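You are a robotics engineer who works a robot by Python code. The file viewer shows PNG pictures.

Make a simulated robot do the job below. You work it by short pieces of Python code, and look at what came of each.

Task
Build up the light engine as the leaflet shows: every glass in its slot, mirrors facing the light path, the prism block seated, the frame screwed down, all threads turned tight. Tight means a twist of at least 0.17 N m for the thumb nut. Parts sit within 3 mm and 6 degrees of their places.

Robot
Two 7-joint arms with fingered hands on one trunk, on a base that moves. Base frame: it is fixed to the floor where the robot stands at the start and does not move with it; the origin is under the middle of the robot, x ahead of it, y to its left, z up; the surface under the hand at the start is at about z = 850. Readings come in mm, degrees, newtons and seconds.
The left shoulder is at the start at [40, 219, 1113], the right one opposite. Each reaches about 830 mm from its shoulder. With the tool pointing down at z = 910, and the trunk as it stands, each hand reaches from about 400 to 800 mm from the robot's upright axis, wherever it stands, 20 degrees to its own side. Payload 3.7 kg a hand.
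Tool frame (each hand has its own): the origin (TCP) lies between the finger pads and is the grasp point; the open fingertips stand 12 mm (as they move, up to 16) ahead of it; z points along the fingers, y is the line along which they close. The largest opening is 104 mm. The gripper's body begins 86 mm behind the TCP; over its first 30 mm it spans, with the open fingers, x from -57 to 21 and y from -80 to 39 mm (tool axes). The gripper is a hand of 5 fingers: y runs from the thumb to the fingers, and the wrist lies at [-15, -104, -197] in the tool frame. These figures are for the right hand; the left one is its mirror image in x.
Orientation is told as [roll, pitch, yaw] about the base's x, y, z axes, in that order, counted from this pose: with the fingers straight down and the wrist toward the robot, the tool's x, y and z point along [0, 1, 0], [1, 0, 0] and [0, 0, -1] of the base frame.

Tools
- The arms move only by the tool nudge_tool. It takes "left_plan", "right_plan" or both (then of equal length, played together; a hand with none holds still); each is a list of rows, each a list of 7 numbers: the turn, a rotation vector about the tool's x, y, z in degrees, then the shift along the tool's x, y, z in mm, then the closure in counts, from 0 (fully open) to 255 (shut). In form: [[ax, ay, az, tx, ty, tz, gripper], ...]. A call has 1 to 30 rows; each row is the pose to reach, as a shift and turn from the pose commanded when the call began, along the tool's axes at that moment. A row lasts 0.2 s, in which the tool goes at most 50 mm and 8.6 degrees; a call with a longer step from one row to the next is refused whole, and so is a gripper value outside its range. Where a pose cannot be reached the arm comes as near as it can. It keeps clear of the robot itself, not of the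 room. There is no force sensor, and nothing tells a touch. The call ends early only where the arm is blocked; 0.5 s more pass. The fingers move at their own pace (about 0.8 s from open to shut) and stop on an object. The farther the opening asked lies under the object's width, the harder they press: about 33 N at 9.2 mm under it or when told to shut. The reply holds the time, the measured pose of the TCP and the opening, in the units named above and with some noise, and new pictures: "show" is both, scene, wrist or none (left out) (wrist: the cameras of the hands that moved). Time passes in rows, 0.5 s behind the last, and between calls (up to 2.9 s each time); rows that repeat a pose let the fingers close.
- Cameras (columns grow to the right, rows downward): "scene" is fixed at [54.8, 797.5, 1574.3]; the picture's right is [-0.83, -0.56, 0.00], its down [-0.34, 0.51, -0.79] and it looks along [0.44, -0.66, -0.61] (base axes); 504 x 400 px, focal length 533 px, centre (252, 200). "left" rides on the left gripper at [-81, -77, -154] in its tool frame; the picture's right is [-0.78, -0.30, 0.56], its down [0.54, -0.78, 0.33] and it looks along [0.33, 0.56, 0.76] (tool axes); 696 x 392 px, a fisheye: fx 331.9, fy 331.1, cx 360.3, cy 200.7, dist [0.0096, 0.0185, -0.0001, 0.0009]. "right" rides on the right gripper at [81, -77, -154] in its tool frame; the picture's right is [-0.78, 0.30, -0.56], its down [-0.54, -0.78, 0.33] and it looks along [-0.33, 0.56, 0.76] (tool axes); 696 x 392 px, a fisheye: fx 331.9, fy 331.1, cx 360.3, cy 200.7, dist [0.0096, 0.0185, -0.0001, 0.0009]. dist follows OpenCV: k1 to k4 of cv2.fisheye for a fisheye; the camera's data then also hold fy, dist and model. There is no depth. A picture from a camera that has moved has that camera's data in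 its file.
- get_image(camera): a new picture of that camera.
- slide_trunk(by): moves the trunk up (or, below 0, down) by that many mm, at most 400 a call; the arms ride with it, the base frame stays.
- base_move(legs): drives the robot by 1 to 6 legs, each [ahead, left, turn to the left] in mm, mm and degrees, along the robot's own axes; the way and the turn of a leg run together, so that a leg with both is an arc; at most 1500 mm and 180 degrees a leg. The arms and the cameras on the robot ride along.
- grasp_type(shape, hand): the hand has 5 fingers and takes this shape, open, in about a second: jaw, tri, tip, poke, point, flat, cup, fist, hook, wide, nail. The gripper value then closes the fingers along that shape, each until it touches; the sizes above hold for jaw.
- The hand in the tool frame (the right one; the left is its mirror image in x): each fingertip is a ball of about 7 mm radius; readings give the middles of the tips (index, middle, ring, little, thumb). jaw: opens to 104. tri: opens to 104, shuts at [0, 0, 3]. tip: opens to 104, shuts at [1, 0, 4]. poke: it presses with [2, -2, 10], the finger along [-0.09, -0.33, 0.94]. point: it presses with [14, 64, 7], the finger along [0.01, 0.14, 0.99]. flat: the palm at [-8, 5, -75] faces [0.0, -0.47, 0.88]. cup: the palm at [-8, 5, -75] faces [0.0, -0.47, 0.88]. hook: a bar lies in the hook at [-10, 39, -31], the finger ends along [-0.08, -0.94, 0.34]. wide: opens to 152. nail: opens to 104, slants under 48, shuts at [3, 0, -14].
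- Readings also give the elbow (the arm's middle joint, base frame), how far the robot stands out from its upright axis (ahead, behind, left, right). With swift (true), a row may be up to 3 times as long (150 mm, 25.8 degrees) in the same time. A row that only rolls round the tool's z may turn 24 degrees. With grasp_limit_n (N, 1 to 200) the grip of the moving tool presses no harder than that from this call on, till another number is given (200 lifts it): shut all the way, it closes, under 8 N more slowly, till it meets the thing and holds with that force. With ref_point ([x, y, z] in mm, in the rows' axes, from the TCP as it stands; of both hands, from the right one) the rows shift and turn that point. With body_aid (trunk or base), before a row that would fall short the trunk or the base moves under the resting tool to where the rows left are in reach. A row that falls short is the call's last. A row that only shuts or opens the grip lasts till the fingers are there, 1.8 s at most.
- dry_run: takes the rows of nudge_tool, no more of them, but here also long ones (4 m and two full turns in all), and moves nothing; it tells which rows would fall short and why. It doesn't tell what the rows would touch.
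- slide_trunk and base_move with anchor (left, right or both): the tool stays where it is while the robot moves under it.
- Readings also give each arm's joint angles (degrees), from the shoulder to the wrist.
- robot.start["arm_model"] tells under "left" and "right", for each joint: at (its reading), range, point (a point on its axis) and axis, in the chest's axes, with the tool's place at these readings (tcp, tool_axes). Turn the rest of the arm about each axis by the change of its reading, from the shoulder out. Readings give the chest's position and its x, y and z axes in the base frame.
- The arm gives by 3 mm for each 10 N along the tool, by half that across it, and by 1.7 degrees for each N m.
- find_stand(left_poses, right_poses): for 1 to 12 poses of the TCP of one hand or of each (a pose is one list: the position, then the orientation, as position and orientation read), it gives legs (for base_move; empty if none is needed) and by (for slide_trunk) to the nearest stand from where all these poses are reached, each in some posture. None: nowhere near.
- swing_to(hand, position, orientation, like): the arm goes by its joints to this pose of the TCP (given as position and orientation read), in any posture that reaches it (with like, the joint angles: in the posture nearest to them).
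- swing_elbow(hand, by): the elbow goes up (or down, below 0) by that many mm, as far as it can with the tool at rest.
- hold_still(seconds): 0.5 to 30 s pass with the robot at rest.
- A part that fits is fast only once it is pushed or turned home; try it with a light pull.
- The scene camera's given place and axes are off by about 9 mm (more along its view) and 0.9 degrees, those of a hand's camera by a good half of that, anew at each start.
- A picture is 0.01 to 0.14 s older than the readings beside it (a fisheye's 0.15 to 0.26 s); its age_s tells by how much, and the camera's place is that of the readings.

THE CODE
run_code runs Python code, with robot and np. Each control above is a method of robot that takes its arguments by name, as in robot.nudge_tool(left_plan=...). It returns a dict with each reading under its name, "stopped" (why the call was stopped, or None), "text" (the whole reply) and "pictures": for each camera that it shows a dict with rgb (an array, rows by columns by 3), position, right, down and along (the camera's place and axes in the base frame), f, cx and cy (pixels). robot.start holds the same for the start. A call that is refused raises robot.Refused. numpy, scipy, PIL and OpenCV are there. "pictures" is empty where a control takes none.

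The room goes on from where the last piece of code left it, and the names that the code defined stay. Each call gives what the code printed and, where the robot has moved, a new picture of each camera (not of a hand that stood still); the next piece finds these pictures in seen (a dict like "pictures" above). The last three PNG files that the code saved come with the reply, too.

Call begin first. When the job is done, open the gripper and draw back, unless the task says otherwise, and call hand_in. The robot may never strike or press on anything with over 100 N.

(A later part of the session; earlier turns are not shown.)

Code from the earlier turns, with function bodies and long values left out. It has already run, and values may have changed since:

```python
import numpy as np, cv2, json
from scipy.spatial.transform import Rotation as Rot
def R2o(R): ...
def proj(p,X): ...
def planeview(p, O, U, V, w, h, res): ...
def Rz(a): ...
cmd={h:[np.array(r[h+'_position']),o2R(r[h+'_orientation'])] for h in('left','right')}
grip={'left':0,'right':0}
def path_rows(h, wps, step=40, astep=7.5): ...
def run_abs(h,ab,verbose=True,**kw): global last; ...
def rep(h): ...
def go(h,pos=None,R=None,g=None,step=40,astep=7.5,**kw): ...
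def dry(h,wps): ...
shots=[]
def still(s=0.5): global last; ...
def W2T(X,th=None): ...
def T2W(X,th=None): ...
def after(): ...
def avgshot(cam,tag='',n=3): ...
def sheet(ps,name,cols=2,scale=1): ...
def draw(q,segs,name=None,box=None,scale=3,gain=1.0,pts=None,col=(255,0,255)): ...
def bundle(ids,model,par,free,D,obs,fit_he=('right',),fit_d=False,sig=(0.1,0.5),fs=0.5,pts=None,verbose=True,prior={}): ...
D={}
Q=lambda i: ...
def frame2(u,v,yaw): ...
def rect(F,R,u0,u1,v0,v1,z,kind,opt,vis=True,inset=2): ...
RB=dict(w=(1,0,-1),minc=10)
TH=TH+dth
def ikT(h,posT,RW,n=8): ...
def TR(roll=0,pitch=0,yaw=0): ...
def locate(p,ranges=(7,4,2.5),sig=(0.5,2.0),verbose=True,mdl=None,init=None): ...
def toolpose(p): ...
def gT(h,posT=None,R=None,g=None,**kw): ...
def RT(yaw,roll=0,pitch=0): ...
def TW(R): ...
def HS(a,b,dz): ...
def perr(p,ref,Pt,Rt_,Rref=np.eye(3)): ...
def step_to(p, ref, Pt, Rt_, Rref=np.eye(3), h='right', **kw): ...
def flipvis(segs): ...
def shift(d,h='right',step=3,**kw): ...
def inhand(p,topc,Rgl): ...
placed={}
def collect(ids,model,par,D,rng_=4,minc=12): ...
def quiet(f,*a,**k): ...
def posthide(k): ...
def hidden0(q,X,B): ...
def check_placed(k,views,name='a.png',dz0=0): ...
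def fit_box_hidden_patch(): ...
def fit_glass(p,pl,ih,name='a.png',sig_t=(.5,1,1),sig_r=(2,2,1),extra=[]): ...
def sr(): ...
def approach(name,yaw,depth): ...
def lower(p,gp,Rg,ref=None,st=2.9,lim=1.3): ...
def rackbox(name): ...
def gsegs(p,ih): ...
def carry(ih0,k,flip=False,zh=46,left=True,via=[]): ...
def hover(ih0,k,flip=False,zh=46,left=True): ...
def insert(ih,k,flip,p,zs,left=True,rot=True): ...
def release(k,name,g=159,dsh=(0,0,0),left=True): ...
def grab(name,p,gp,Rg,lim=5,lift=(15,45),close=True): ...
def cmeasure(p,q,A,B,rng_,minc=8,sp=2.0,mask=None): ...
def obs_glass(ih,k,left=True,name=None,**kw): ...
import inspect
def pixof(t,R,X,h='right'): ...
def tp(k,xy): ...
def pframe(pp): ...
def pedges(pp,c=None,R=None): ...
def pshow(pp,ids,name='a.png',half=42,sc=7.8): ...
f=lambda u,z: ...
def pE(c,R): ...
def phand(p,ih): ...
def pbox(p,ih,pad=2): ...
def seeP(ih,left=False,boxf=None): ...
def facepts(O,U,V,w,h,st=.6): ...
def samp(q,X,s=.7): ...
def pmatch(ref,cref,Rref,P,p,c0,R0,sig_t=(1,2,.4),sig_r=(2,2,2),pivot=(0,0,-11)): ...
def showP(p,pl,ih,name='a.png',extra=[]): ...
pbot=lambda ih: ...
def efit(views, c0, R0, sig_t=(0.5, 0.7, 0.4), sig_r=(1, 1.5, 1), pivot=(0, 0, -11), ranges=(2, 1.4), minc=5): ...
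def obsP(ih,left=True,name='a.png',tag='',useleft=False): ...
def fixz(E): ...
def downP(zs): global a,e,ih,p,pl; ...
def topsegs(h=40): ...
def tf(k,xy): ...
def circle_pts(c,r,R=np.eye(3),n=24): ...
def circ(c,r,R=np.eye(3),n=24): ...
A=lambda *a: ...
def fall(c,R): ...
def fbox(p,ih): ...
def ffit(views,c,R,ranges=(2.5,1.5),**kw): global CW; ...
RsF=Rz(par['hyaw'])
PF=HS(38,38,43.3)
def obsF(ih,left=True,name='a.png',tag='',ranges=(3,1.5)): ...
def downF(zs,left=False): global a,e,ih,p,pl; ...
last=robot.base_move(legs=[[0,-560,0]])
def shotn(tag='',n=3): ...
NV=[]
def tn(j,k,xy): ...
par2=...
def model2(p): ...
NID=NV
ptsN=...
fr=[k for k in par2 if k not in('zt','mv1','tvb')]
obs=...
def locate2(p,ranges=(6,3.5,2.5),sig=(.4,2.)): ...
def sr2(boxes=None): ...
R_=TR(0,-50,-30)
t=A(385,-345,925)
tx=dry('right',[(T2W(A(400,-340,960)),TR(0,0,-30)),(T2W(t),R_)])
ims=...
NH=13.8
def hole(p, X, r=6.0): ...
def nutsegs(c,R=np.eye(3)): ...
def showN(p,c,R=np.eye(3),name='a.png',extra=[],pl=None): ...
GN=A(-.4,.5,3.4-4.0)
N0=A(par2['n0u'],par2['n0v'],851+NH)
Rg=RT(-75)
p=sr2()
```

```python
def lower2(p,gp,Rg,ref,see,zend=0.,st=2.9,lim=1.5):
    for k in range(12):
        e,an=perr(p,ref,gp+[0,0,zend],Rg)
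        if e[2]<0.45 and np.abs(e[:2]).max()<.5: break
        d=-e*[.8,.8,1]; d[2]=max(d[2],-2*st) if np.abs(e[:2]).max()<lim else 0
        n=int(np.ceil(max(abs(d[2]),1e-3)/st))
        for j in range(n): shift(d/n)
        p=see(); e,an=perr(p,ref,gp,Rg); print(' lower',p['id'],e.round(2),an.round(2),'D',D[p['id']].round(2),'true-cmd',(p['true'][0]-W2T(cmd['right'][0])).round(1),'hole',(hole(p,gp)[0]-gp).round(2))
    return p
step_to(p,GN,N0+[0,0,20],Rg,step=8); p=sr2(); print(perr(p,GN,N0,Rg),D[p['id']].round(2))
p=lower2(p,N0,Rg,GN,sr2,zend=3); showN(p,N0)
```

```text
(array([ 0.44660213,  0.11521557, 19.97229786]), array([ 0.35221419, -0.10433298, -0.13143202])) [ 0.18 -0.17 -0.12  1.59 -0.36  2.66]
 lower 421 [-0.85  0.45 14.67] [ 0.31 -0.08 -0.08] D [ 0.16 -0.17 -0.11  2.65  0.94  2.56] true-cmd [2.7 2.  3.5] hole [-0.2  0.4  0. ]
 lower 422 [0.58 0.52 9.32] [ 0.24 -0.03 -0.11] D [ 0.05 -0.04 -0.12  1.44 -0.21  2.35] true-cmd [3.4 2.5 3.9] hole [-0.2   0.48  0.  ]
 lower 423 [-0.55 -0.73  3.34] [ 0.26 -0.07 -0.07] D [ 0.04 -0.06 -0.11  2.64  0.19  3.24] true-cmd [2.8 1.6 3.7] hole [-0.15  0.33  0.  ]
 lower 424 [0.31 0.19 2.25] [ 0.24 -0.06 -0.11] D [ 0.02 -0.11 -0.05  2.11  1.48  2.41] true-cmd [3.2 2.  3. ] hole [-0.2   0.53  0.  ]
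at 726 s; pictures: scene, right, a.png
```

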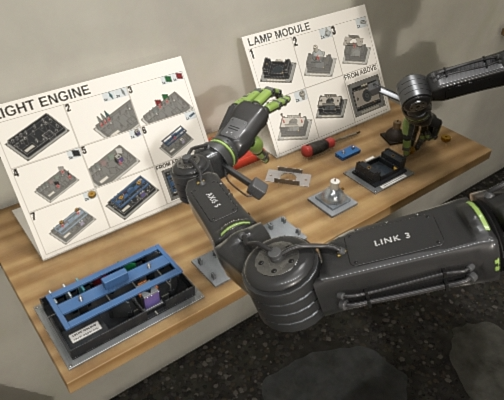

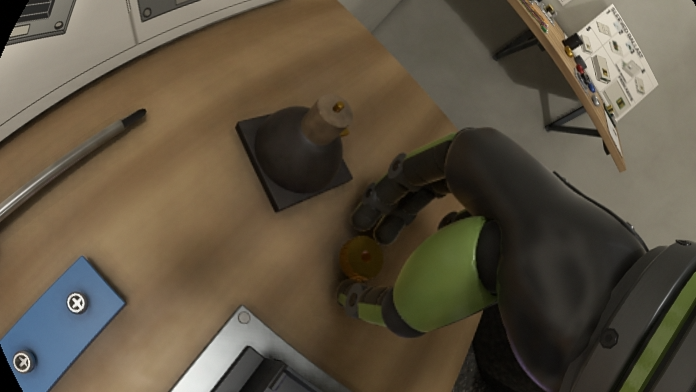

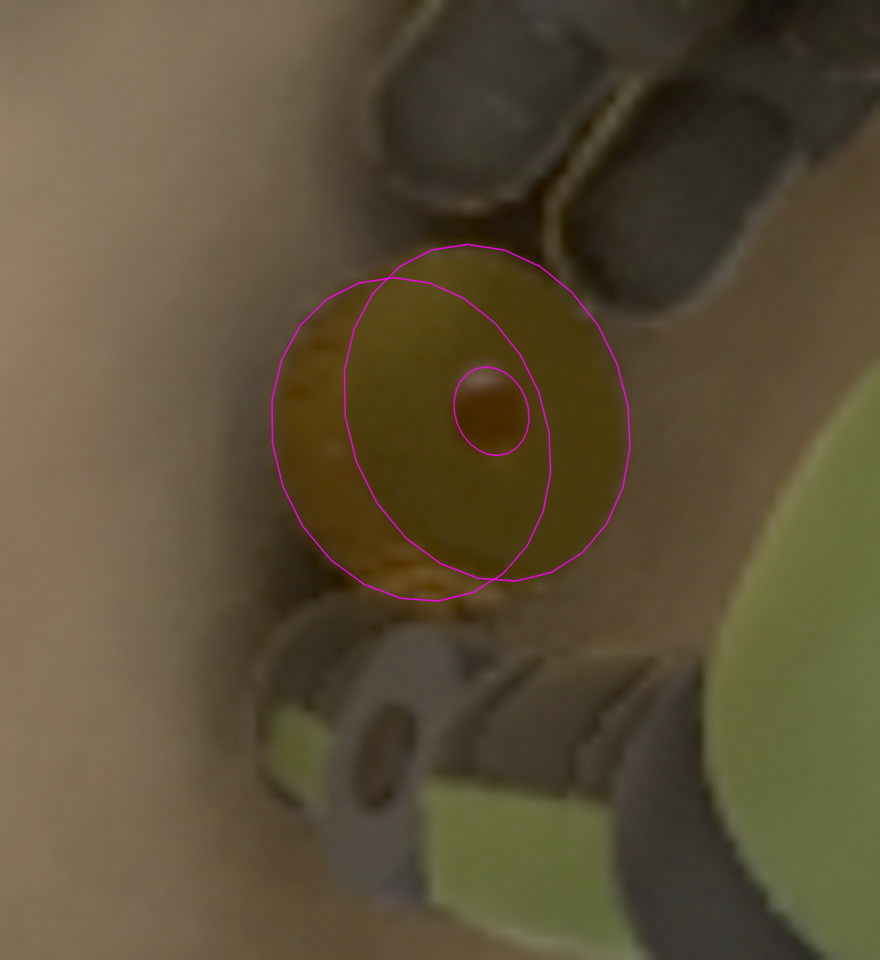

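```python
for k in range(3):
    shift([-.1,-.06,-1.0] if k<2 else [0,0,-.5]); p=sr2(); e,an=perr(p,GN,N0,Rg); print(p['id'],e.round(2),an.round(2),'true-cmd',(p['true'][0]-W2T(cmd['right'][0])).round(1),p['tips'][0],p['tips'][1],p['tips'][4])
    if e[2]<.1: break
showN(p,N0)
```

```text
425 [-0.01  0.72  1.19] [ 0.21  0.   -0.13] true-cmd [3.  2.6 2.9] [7.8, 20.8, 4.0] [-9.2, 22.1, 4.2] [0.1, -24.0, 2.9]
426 [0.44 0.73 0.67] [ 0.28 -0.05 -0.11] true-cmd [3.5 2.6 3.4] [7.8, 20.8, 4.0] [-9.2, 22.1, 4.2] [0.1, -24.0, 2.9]
427 [-0.55  0.94  0.45] [ 0.34 -0.08 -0.07] true-cmd [2.5 2.8 3.7] [8.9, 20.8, 4.2] [-9.0, 22.1, 3.1] [0.1, -24.0, 2.9]
at 729 s; pictures: scene, a.png
```

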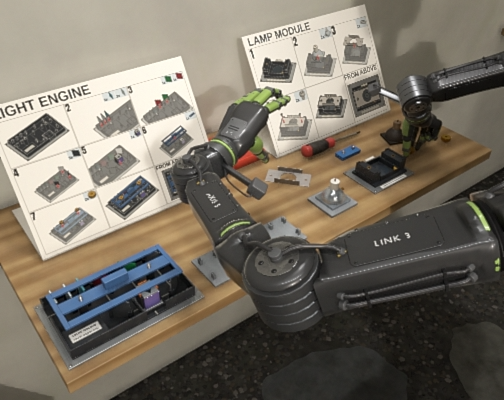

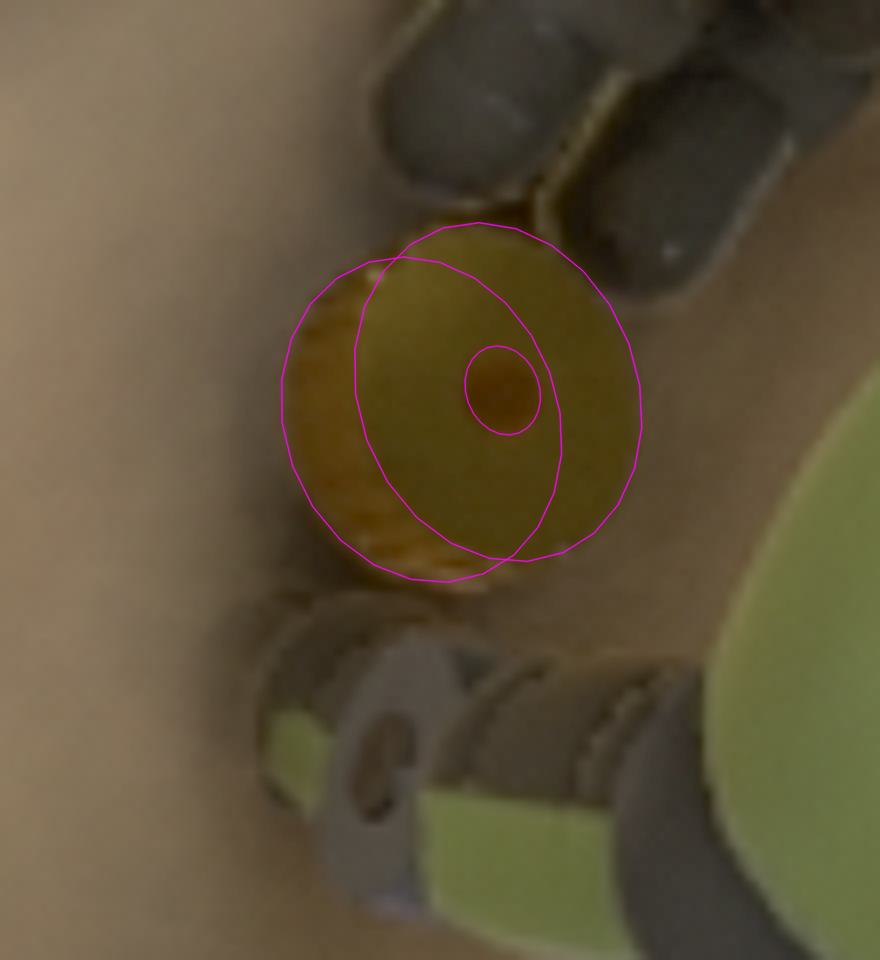

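```python
shift([.4,-.6,.8]); go('right',g=255,grasp_limit_n=7.5,verbose=False)
p=sr2(); print(p['open'],p['tips'][0],p['tips'][1],p['tips'][4]); Hc,r_,lo=hole(p,N0); print(Hc-N0,r_,lo); ihn0=inhand(p,Hc,np.eye(3)); print(ihn0[0],perr(p,GN,N0,Rg)); showN(p,Hc,name='b.png'); pc=p
for k in range(3): shift([0,0,2.9])
shift([0,0,22],step=8)
p=sr2(); print(p['open'],p['tips'][0],p['tips'][1],p['tips'][4]); c,R=phand(p,ihn0); print(hole(p,c)[0]-c); showN(p,c,R)
```

```text
17.0 [9.2, 15.8, 3.9] [-9.5, 15.1, 3.8] [-0.2, -17.0, 2.8]
[ 0.88928329 -1.64147855  0.        ] 2.7894654811850796 0.8164302741489519
[-0.41946148  1.65535861 -0.01833608] (array([ 0.61039567, -0.52305422,  0.5872937 ]), array([ 0.308945  , -0.08360393, -0.11235263]))
17.0 [9.2, 15.8, 3.9] [-9.5, 15.1, 3.8] [-0.2, -17.0, 2.8]
[ 0.19896859 -0.01986059  0.        ]
at 737 s; pictures: scene, right, b.png, a.png
```

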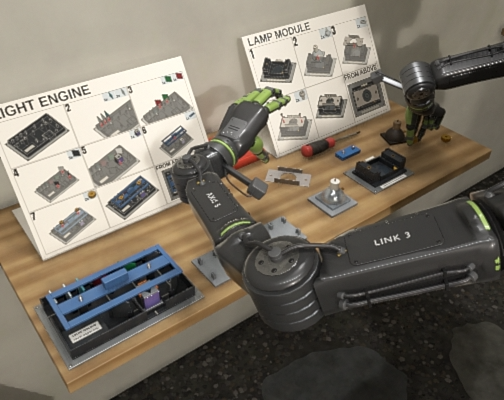

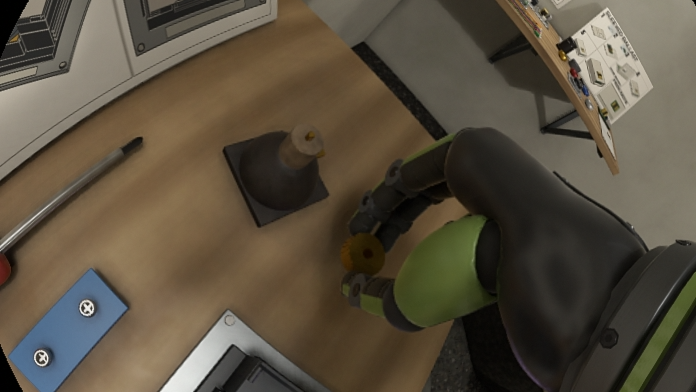

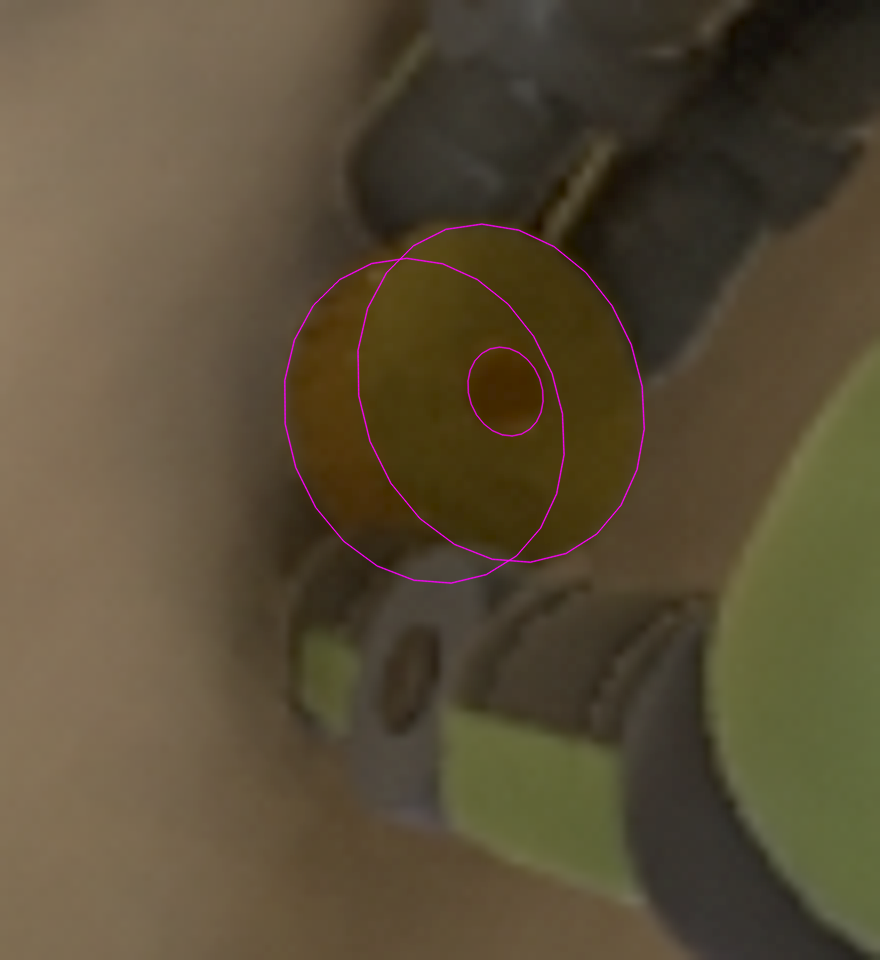

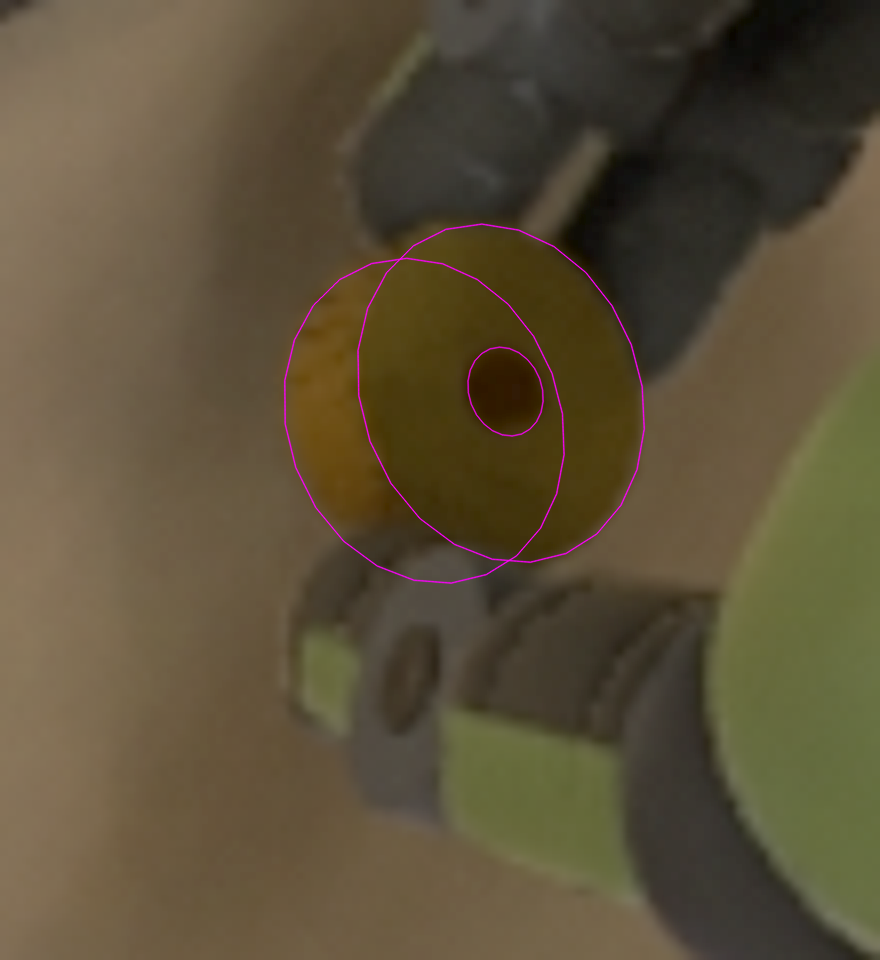

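```python
shift([-15,0,95],step=15)
gT('right',A(400,-240,1020),TR(0,0,-20),step=20,astep=6); print(last['right_joint angles'])
last=robot.base_move(legs=[[0,565,0]]); after()
x,y,hd=last['robot x, y, heading']; print(W2T(np.array([x,y,0.])),last['right_opening'],last['right_fingertips'])
for b in(102,-26):
    for yaw in(-70,-35,0,35,70):
        s=ikT('right',HS(38,b,60),TR(0,0,yaw)); print(b,yaw,[(x[0].round().astype(int).tolist(),round(x[1])) for x in s[:1]])
    print(dry('right',[(T2W(HS(38,b,60)),TR(0,0,y)) for y in(0,35,70,35,0,-35,-70)])[:200])
```

```text
right t 741.3 pos [ 300.6 -358.2 1019.9] ori [-0.1, 0.2, -38.8] open 17.0 err [-2.  -3.2 -0.1] [ 0.   0.2 -0.2]
[99.1, 57.0, -101.3, 117.5, 55.7, -80.1, 85.9]
None [79.7, 570.6, -17.8] [83.5, 568.9, 1219.6] [-458.0, 14.0]
left t 744.9 pos [ 675.   581.8 1074. ] ori [0.2, -59.8, -89.4] open 103.8 err [0. 0. 0.] [0. 0. 0.]
right t 744.9 pos [ 472.6  172.2 1019.9] ori [-0.1, 0.3, -39.2] open 17.0 err [0. 0. 0.] [0. 0. 0.]
[-106.33366813  566.24164543    0.        ] 17.0 [[9.2, 15.8, 3.9], [-9.5, 15.1, 3.8], [-24.9, -4.2, -66.1], [-36.3, -4.5, -70.9], [-0.2, -17.0, 2.8]]
102 -70 []
102 -35 [([81, -9, -98, 63, 49, -93, 110], 14)]
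102 0 [([75, 4, -90, 79, 39, -79, 81], 27)]
102 35 [([69, 11, -80, 81, 47, -62, 38], 34)]
102 70 [([68, 11, -74, 69, 77, -57, -18], 34)]
right hand would fall short: row 7 (row 7: joint 2 at its end (1 is at the shoulder); short by 1.0 mm and 3.0 degrees; the last pose is in reach with the trunk moved by -50.0 mm; with body_aid the rob
-26 -70 [([92, 0, -116, 67, -103, 95, -41], 20)]
-26 -35 [([98, 9, -121, 87, 65, -77, 122], 26)]
-26 0 [([73, 26, -86, 96, 38, -77, 76], 38)]
-26 35 [([34, 3, -20, 94, -158, 88, 172], 0)]
-26 70 [([64, 29, -67, 80, 82, -61, -28], 52)]
every row is in reach
right fingertips at the last pose, as now bent (base frame): [[589.0, 331.0, 915.0], [571.0, 331.0, 915.0], [555.0, 350.0, 985.0], [543.0, 351.0, 990.0], [579.0, 364.0, 916.0]]
at 745 s; pictures: scene, right, left
```

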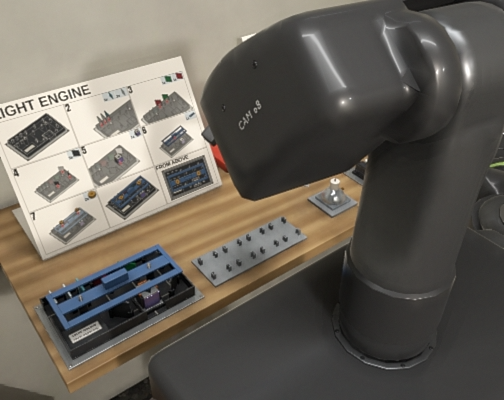

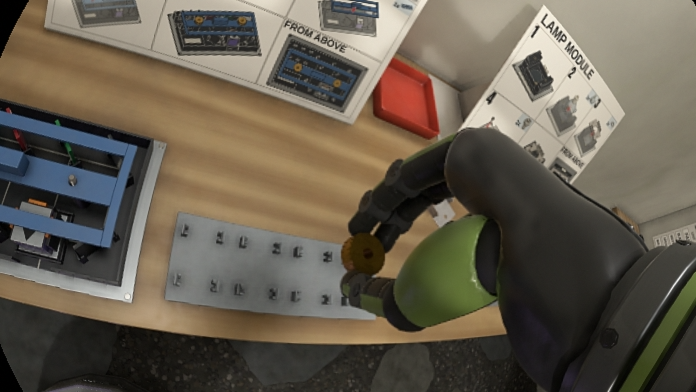

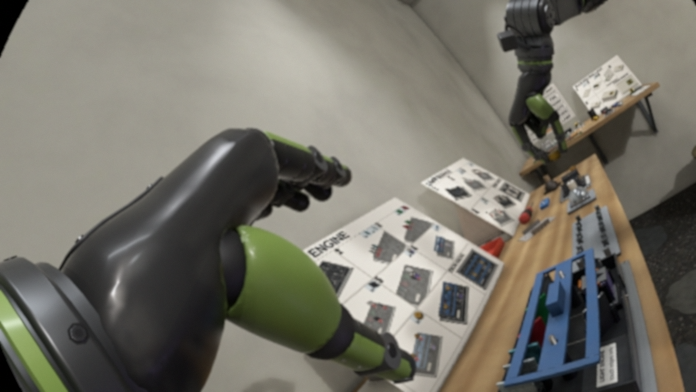

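```python
gT('left',A(470,770,1015),TR(0,-60,-70),step=25,astep=5)
STUD={'R':HS(38,-26,52.5),'L':HS(38,102,52.5)}
nbot=lambda ih:ih[0]+ih[1]@[0,0,-NH]
def nbox(p,ih): c,R=phand(p,ih); return [(c+R@[0,0,-7],R,A(15,15,9))]
S=STUD['R']; yaw0=60
Rn=RT(yaw0); t=S+[0,0,28]-Rn@nbot(ihn0)
run_abs('right',path_rows('right',[(T2W(t+[0,0,50]),TW(Rn),255),(T2W(t),TW(Rn),255,12)],20,6)); print(last['right_joint angles'])
still(.7); p=avgshot('right','',2); p['placed']=list(placed); D[p['id']]=np.zeros(6); p['true']=toolpose(p); p['boxes']=nbox(p,ihn0)
locate(p,(9,6,3.5,2.5),sig=(.5,4)); p['true']=toolpose(p)
q=Q(p['id']); draw(q,fall(PF,RsF)+circ(S,2.3)+nutsegs(*phand(p,ihn0)),'a.png',(0,0,520,392),3,1.4,np.vstack([o[3] for o in p['obs']]));
```

```text
left t 746.0 pos [ 691.1  582.5 1014.2] ori [-0.1, -60.0, -88.6] open 103.8 err [ 0.2  2.5 -0.8] [-0.   0.  -0.1]
right t 750.8 pos [579.9 346.3 953.8] ori [0.0, 0.1, 41.4] open 17.4 err [1.9 2.1 1. ] [-0.1  0.1 -0. ]
[87.2, 33.9, -97.7, 87.7, 92.6, -43.7, -7.7]
loc 430 D [-0.   -0.15 -0.19 -0.45 -0.15 -1.09] sd [0.03 0.03 0.02 0.11 0.17 0.21] n 521 med 0.15 inl 0.93
at 752 s; pictures: scene, right, left, a.png
```

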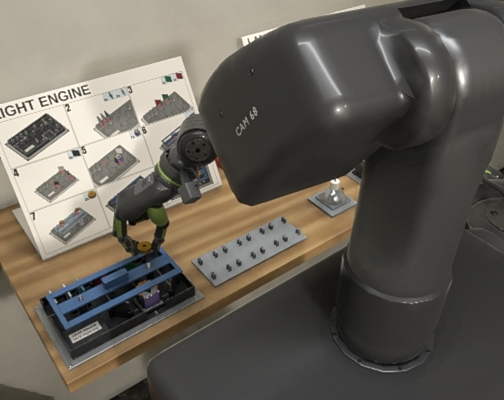

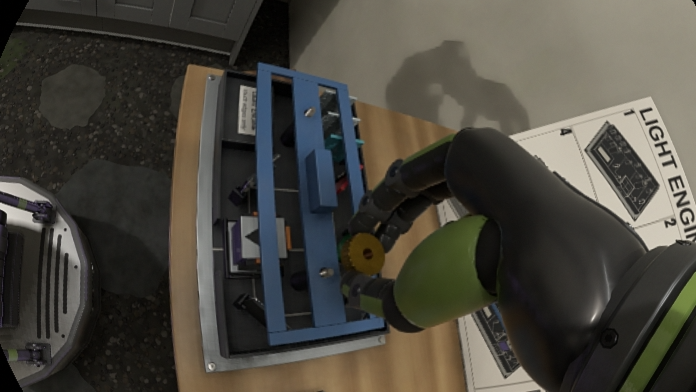

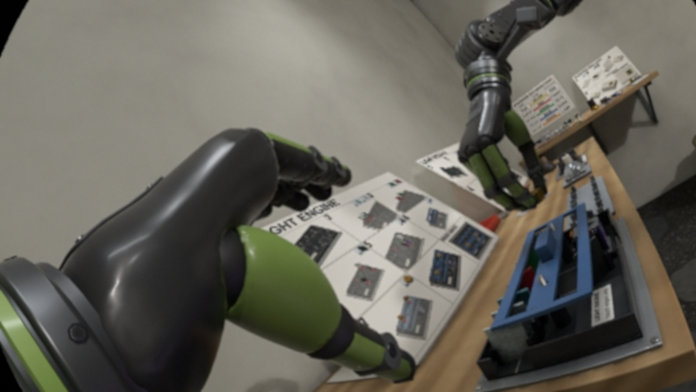

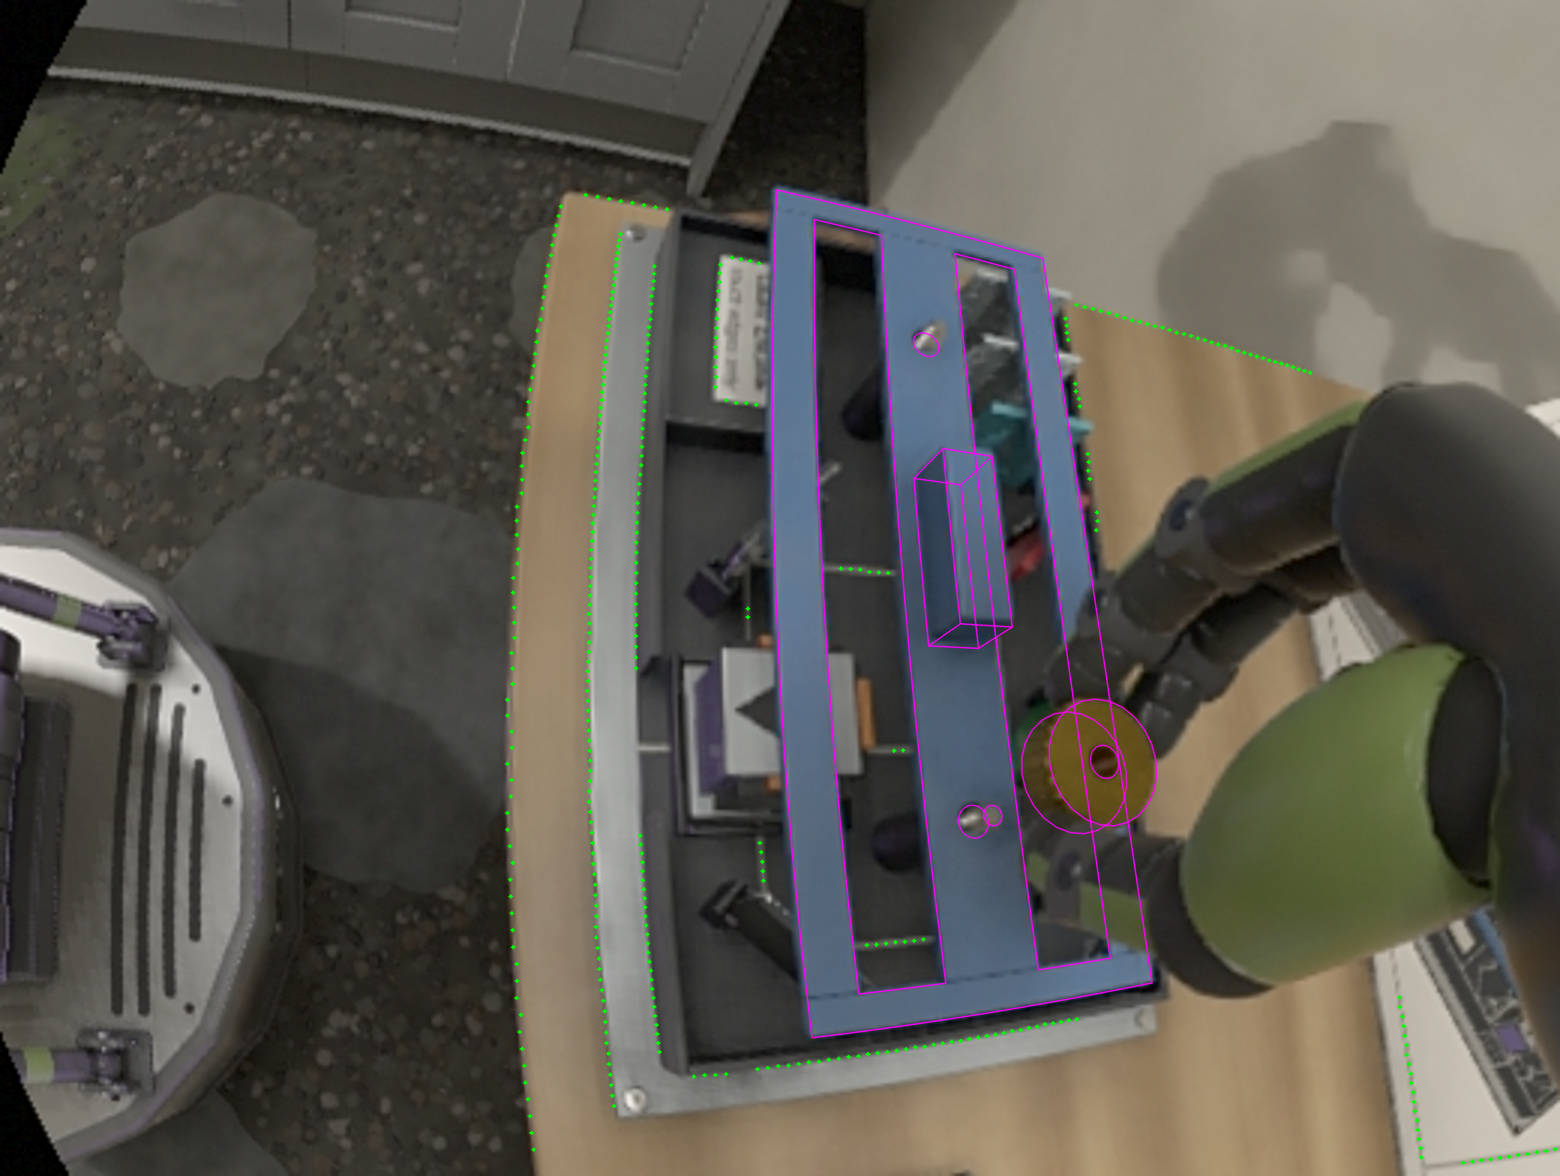

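```python
def nutedges(q,c,R,t=None,Rt=None,tips=None):
    cl=R.T@(q['position']-c); an=np.arctan2(cl[1],cl[0]); E=[]; P=lambda r,a,z:A(r*np.cos(a),r*np.sin(a),z)
    for k in range(20):
        a0=an+k*np.pi/10; a1=a0+np.pi/10; near=np.cos((a0+a1)/2-an)
        cand=[(P(12.25,a0,0),P(12.25,a1,0))] if near<.1 else []
        if near>.2: cand+=[(P(12.25,a0,-10),P(12.25,a1,-10)),(P(12.0,a0,0),P(12.0,a1,0))]
        for A_,B_ in cand:
            X=c+R@(A_+B_)/2; ok=True
            if tips is not None:
                d=X-q['position']; d/=np.linalg.norm(d)
                for o in(A(0,0,0),A(0,-3,-8)):
                    w=t+Rt@(A(*tips[4])+o)-q['position']; ok&=np.linalg.norm(w-d*(w@d))>10
            if ok: E.append((A_,B_))
    for k in range(6): E.append((P(3.3,k*np.pi/3,0),P(3.3,(k+1)*np.pi/3,0)))
    return E
def nfit(p,c,R,sig_t=(1,1,.4),sig_r=(1.5,1.5,.01),ranges=(2.5,1.5)):
    q=Q(p['id']); E=nutedges(q,c,R,*p['true'],p['tips'])
    c,R,pts=quiet(efit,[(p,E,1)],c,R,sig_t=sig_t,sig_r=sig_r,pivot=(0,0,-4),ranges=ranges,minc=3); return c,R,pts[p['id']]
def obsN(ih,S,tag='',name='a.png',fit=True,**kw):
    p,_=seeP(ih,False,nbox); c,R=phand(p,ih); c2,R2,pts=nfit(p,c,R,**kw); ih2=inhand(p,c2,R2)
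    if fit: c,R=c2,R2
    e=c+R@[0,0,-NH]-S; T=p['tips']; tz=p['true'][0]-W2T(cmd['right'][0])
    print(tag,p['id'],'bottom-stud',e.round(2),'tilt',np.degrees(R[:2,2]).round(1),'| top in hand',ih2[0].round(2),np.degrees(ih2[1][:2,2]).round(1),'| true-cmd',tz.round(1),T[0],T[1],T[4])
    q=Q(p['id']); draw(q,nutsegs(c,R)+circ(S,2.3)+circ(S-[0,0,9],3.8),name,(300,205,420,325),8,1.6,pts)
    return p,(ih2 if fit else ih),e,R
for i in(pc['id'],429,430):
    pp_=shots[i]; c,R,_=nfit(pp_,*phand(pp_,ihn0)); ih_=inhand(pp_,c,R); print(i,ih_[0].round(2),nbot(ih_).round(2))
ih=ihn0
Rn=RT(yaw0)@ihn0[1]; Rn=Rot.align_vectors([[0,0,1]],[Rn[:,2]])[0].as_matrix()@Rn
step_to(p,nbot(ih),S+[0,0,14],Rn,ih[1],step=6)
p,ih_,e,R=obsN(ih,S,'high')
```

```text
428 [-0.58  1.88  0.18] [-0.45  1.84 13.98]
429 [-0.41  1.85  0.27] [-0.53  1.83 14.07]
430 [0.04 1.39 0.03] [-0.46  1.5  13.82]
high 431 bottom-stud [ 0.05 -0.97 14.37] tilt [-1.2  0.7] | top in hand [-0.12  1.4   0.12] [ 1.4 -0.5] | true-cmd [1.1 2.5 1.6] [8.9, 15.3, 4.2] [-8.2, 14.2, 3.7] [0.4, -18.2, 2.5]
at 753 s; pictures: scene, right, a.png
```

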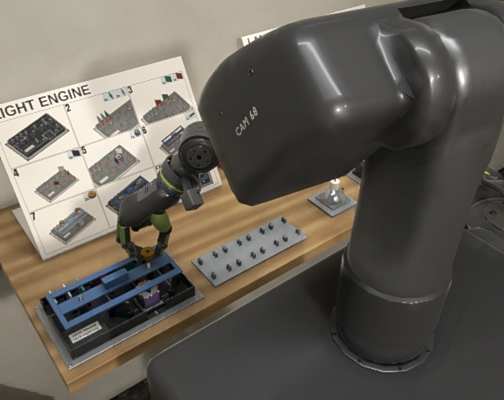

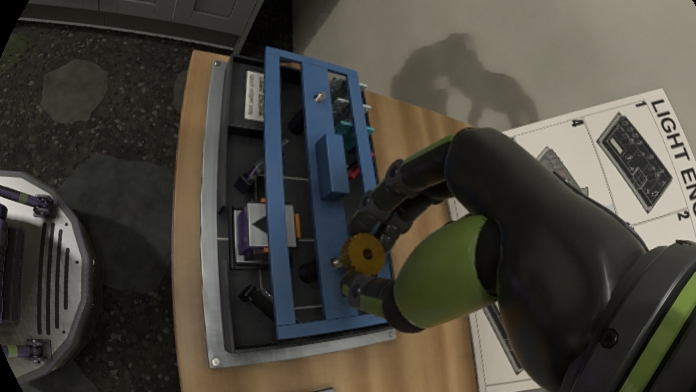

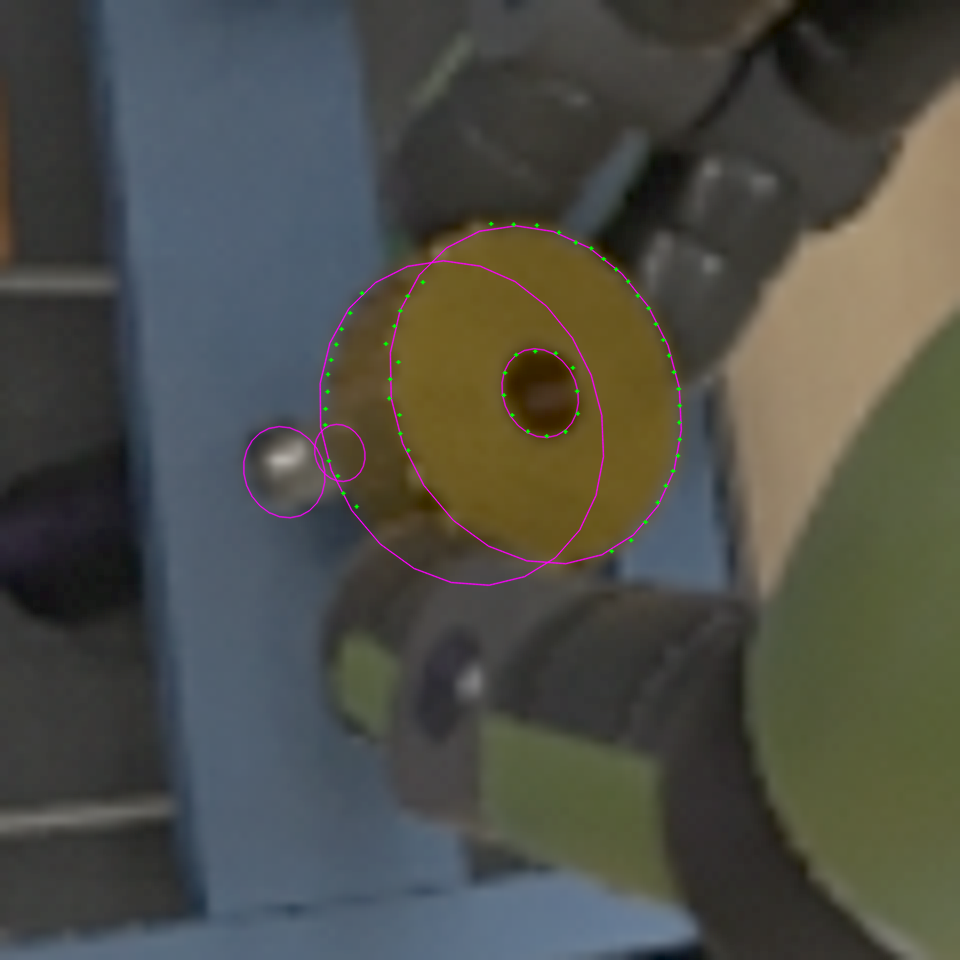

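```python
src=inspect.getsource(nutedges).replace('-10)','-9.3)'); exec(src)
def nutsegs(c,R=np.eye(3)): return circ(c,12.2,R)+circ(c-R@A(0,0,9.3),12.2,R)+circ(c,3.2,R)
KW=dict(sig_t=(1,1,.3),sig_r=(.5,.5,.01))
ih=(A(-.2,1.45,.1),ihn0[1])
p,ih_,e,R=obsN(ih,S,'high',**KW)
def downN(zs,lat=.8):
    global p,ih_,e,R
    for z in zs:
        d=-e*np.array([lat,lat,0]); d[2]=z-e[2]; n=int(np.ceil(max(abs(d[2]),.01)/2.9))
        for j in range(n): shift(d/n)
        p,ih_,e,R=obsN(ih,S,'z%g'%z,**KW)
downN([9,4,2,1])
```

```text
high 432 bottom-stud [-0.23 -1.3  14.63] tilt [-0.7  0.3] | top in hand [-0.13  0.92 -0.07] [ 0.8 -0.6] | true-cmd [1.1 2.5 1.7] [8.9, 15.3, 4.2] [-8.2, 14.2, 3.7] [0.4, -18.2, 2.5]
z9 433 bottom-stud [0.66 0.51 8.35] tilt [-0.4  0.3] | top in hand [-0.65  1.37 -0.13] [ 0.5 -0.5] | true-cmd [1.2 3.2 1. ] [8.9, 15.3, 4.2] [-8.8, 14.1, 2.3] [-0.9, -18.1, 3.2]
z4 434 bottom-stud [0.2  0.43 4.21] tilt [-0.4  0.3] | top in hand [-0.71  1.4  -0.11] [ 0.5 -0.4] | true-cmd [1.3 3.5 1.2] [8.9, 15.3, 4.2] [-8.8, 14.1, 2.3] [-0.9, -18.1, 3.2]
z2 435 bottom-stud [-1.12  0.1   1.95] tilt [-0.5  0.3] | top in hand [-0.16  1.09 -0.02] [ 0.6 -0.5] | true-cmd [0.7 3.5 1.3] [8.9, 15.3, 4.2] [-7.8, 15.1, 3.8] [0.2, -18.9, 2.5]
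z1 436 bottom-stud [0.16 0.16 1.38] tilt [-0.4  0.4] | top in hand [-0.23  1.18  0.03] [ 0.6 -0.4] | true-cmd [1.  3.6 1.7] [8.9, 15.3, 4.2] [-7.8, 15.1, 3.8] [0.2, -18.9, 2.5]
at 760 s; pictures: scene, right, a.png
```

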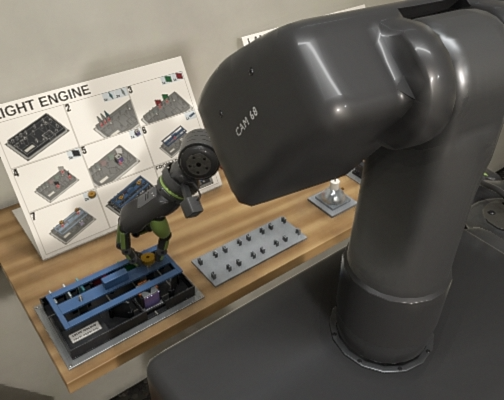

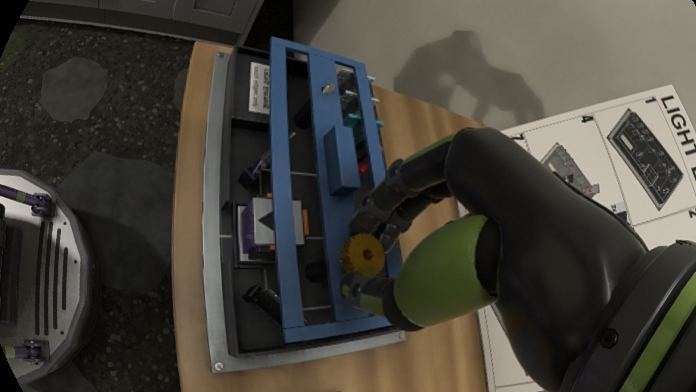

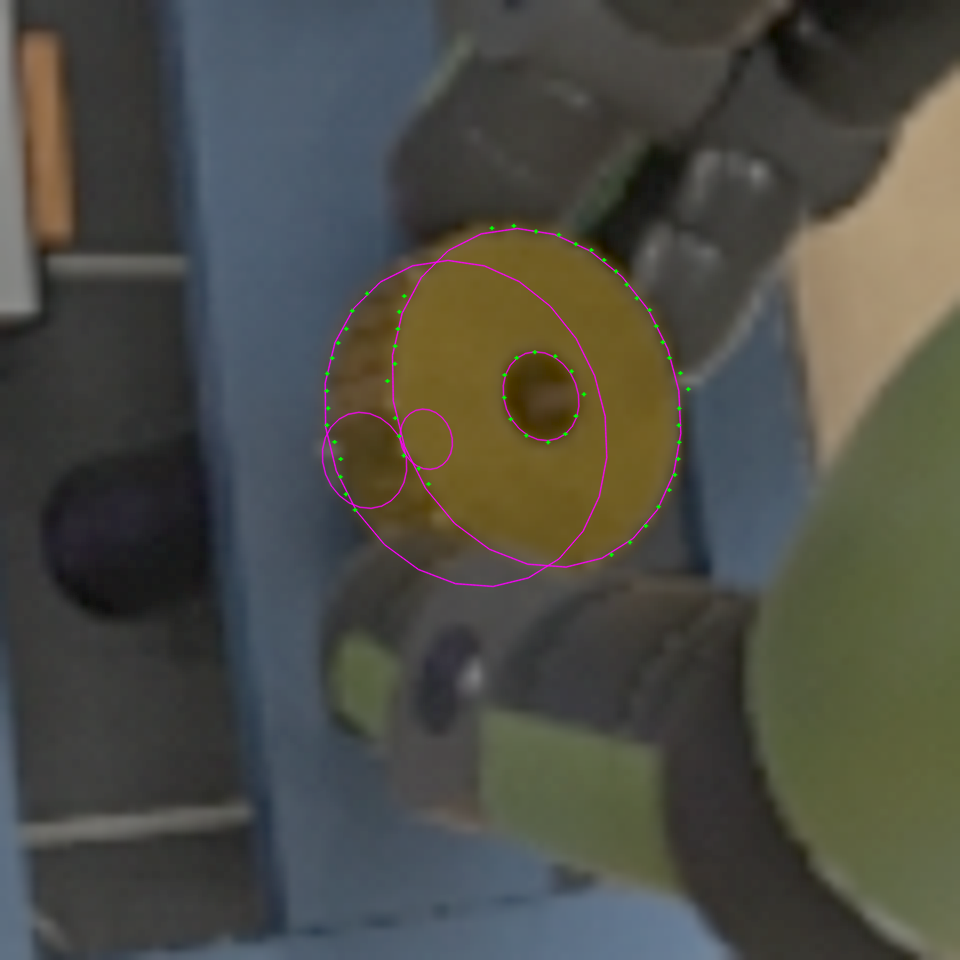

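```python
tz0=(p['true'][0]-W2T(cmd['right'][0]))[2]
for k in range(7):
    shift([-.5*e[0],-.5*e[1],-1.2]); p,ih_,e,R=obsN(ih,S,'down',**KW); lag=(p['true'][0]-W2T(cmd['right'][0]))[2]-tz0
    if lag>1.0 or ih_[0][2]<-.7: break
```

```text
down 437 bottom-stud [0.75 0.2  0.22] tilt [-0.4  0.3] | top in hand [-0.18  1.17  0.01] [ 0.5 -0.5] | true-cmd [1.7 3.7 1.7] [8.9, 15.3, 4.2] [-7.8, 15.1, 3.8] [0.2, -18.9, 2.5]
down 438 bottom-stud [-0.13 -0.08 -0.97] tilt [-0.4  0.3] | top in hand [-0.17  1.13  0.01] [ 0.6 -0.5] | true-cmd [1.2 3.6 1.7] [8.9, 15.3, 4.2] [-7.8, 15.1, 3.8] [0.2, -18.9, 2.5]
down 439 bottom-stud [ 0.05  0.06 -2.35] tilt [-0.6  0.3] | top in hand [-0.16  1.29 -0.07] [ 0.7 -0.6] | true-cmd [1.2 3.5 1.5] [8.9, 15.3, 4.2] [-7.8, 15.1, 3.8] [0.6, -16.8, 3.6]
down 440 bottom-stud [ 0.52  0.21 -3.88] tilt [-0.2  0.3] | top in hand [-0.63  1.53 -0.05] [ 0.4 -0.4] | true-cmd [1.3 3.7 1.2] [8.9, 15.3, 4.2] [-7.8, 15.1, 3.8] [0.6, -16.8, 3.6]
down 441 bottom-stud [ 0.7   0.29 -4.8 ] tilt [-0.6  0.3] | top in hand [-0.67  1.88 -0.07] [ 0.6 -0.5] | true-cmd [1.4 3.6 1.4] [8.9, 16.9, 4.2] [-8.6, 14.7, 3.9] [-0.3, -17.4, 2.6]
down 442 bottom-stud [ 0.77  0.38 -5.  ] tilt [-0.6  0.3] | top in hand [-0.92  1.93 -0.08] [ 0.6 -0.5] | true-cmd [1.6 3.9 2.4] [8.9, 16.9, 4.2] [-8.6, 14.7, 3.9] [-0.3, -17.4, 2.6]
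down 443 bottom-stud [ 0.95  0.48 -5.18] tilt [-0.4  0.1] | top in hand [-1.14  2.29 -0.1 ] [ 0.2 -0.4] | true-cmd [1.9 4.  3.4] [8.9, 16.9, 4.2] [-8.6, 14.7, 3.9] [-0.3, -17.4, 2.6]
at 769 s; pictures: scene, right, a.png
```

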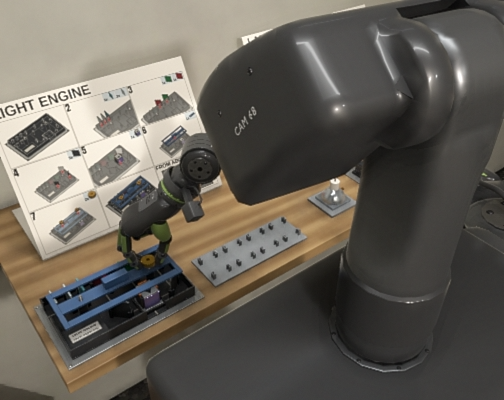

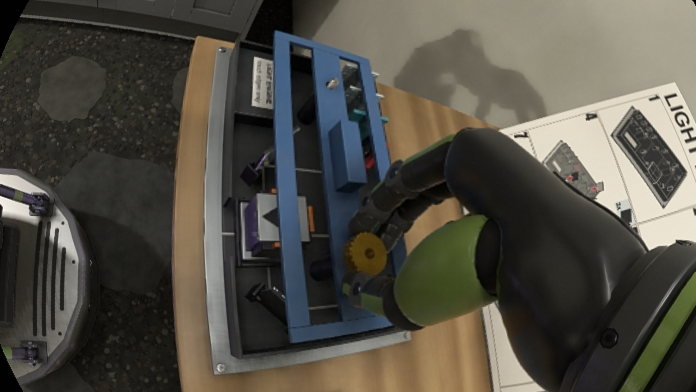

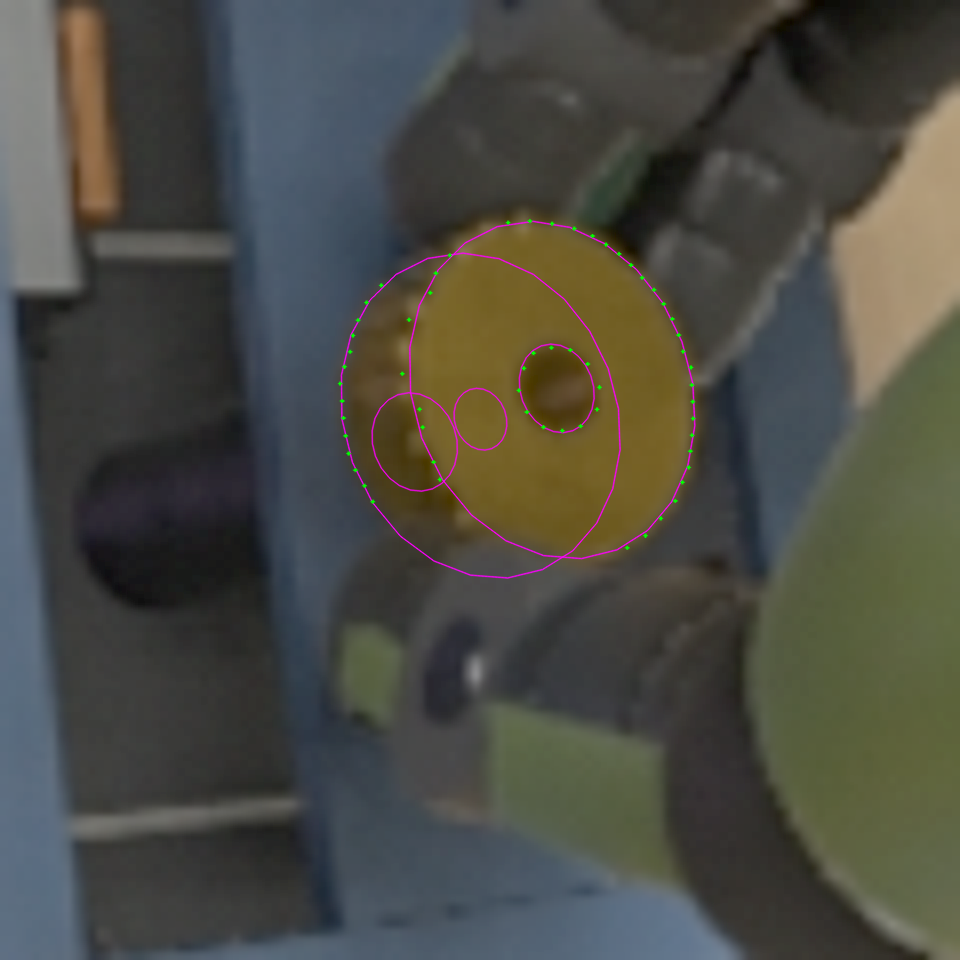

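```python
def nutz(p,S,z0):
    # height of the nut's bottom over the stud tip, the nut being on the stud's axis
    c=S+[0,0,z0+NH]; c,R,pts=nfit(p,c,np.eye(3),sig_t=(.12,.12,3),sig_r=(.4,.4,.01),ranges=(3.5,2,1.4)); return c,R,pts
def obsS(S,z0,tag='',name='a.png'):
    still(.7); p=avgshot('right','',2); p['placed']=list(placed); D[p['id']]=np.zeros(6); locate(p,(6,3.5,2.5),verbose=False); p['true']=toolpose(p)
    c,R,pts=nutz(p,S,z0); t,Rt=p['true']; ihh=Rt.T@(c-t); T=p['tips']; o=R2o(Rt); oc=R2o(Rz(TH).T@cmd['right'][1])
    p['nz']=c[2]-NH-S[2]; p['nh']=ihh; p['off']=t-W2T(cmd['right'][0]); p['yaw']=o[2]; p['dyaw']=o[2]-oc[2]
    print(tag,p['id'],'nut z %.2f'%p['nz'],(c-S)[:2].round(2),'in hand',ihh.round(2),'yaw %.2f (%.2f)'%(o[2],p['dyaw']),'off',p['off'].round(1),p['open'],T[0],T[1],T[4])
    if name: draw(Q(p['id']),nutsegs(c,R)+circ(S,2.3),name,(290,195,430,335),6.5,1.6,pts)
    return p
REF=A(-.25,1.3,0.)
def toolat(S,yaw,ztop,off):
    R=RT(yaw); return T2W(S+[0,0,ztop]-R@REF-off),TW(R)
def turn(S,y0,y1,z0,z1,off0,off1=None,g=None,astep=6,**kw):
    off1=off0 if off1 is None else off1; n=int(np.ceil(abs(y1-y0)/astep)); g=grip['right'] if g is None else g
    ab=[toolat(S,y0+(y1-y0)*s,z0+(z1-z0)*s+NH,off0+(off1-off0)*s)+(g,) for s in np.arange(1,n+1)/n]
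    return run_abs('right',ab,verbose=False,**kw)
p=obsS(S,-3.8,'start',None)
shift([0,0,1.0]); p=obsS(S,-3.8,'eased',None)
zc=W2T(cmd['right'][0])[2]+1.5-S[2]-NH; print('cmd level',zc)
OFF=A(1.2,3.0,1.5)
turn(S,60,30,zc,zc-.1,OFF); p=obsS(S,p['nz'],'30')
turn(S,30,0,zc-.1,zc-.2,OFF); p=obsS(S,p['nz'],'0')
```

```text
start 444 nut z -3.87 [-0.01  0.11] in hand [-0.56  1.52 -1.43] yaw 59.81 (-0.35) off [1.9 4.  3.4] 15.5 [8.9, 16.9, 4.2] [-8.6, 14.7, 3.9] [-0.3, -17.4, 2.6]
eased 445 nut z -3.96 [-0.04  0.13] in hand [-0.51  1.41 -1.23] yaw 59.81 (-0.36) off [1.9 4.1 2.5] 15.5 [8.9, 16.9, 4.2] [-8.6, 14.7, 3.9] [-0.3, -17.4, 2.6]
cmd level -6.196387293693693
30 446 nut z -3.99 [ 0.01 -0.05] in hand [-0.45  1.28 -1.38] yaw 29.75 (-0.25) off [1.1 3.1 2.4] 14.6 [9.5, 14.8, 3.4] [-8.6, 14.7, 3.9] [-0.3, -17.4, 2.6]
0 447 nut z -3.80 [0.05 0.02] in hand [-0.53  1.01 -1.57] yaw 0.10 (0.10) off [1.5 3.3 2.5] 14.4 [9.5, 14.8, 3.4] [-8.6, 14.7, 3.9] [-1.2, -16.7, 2.6]
at 775 s; pictures: scene, right, a.png
```

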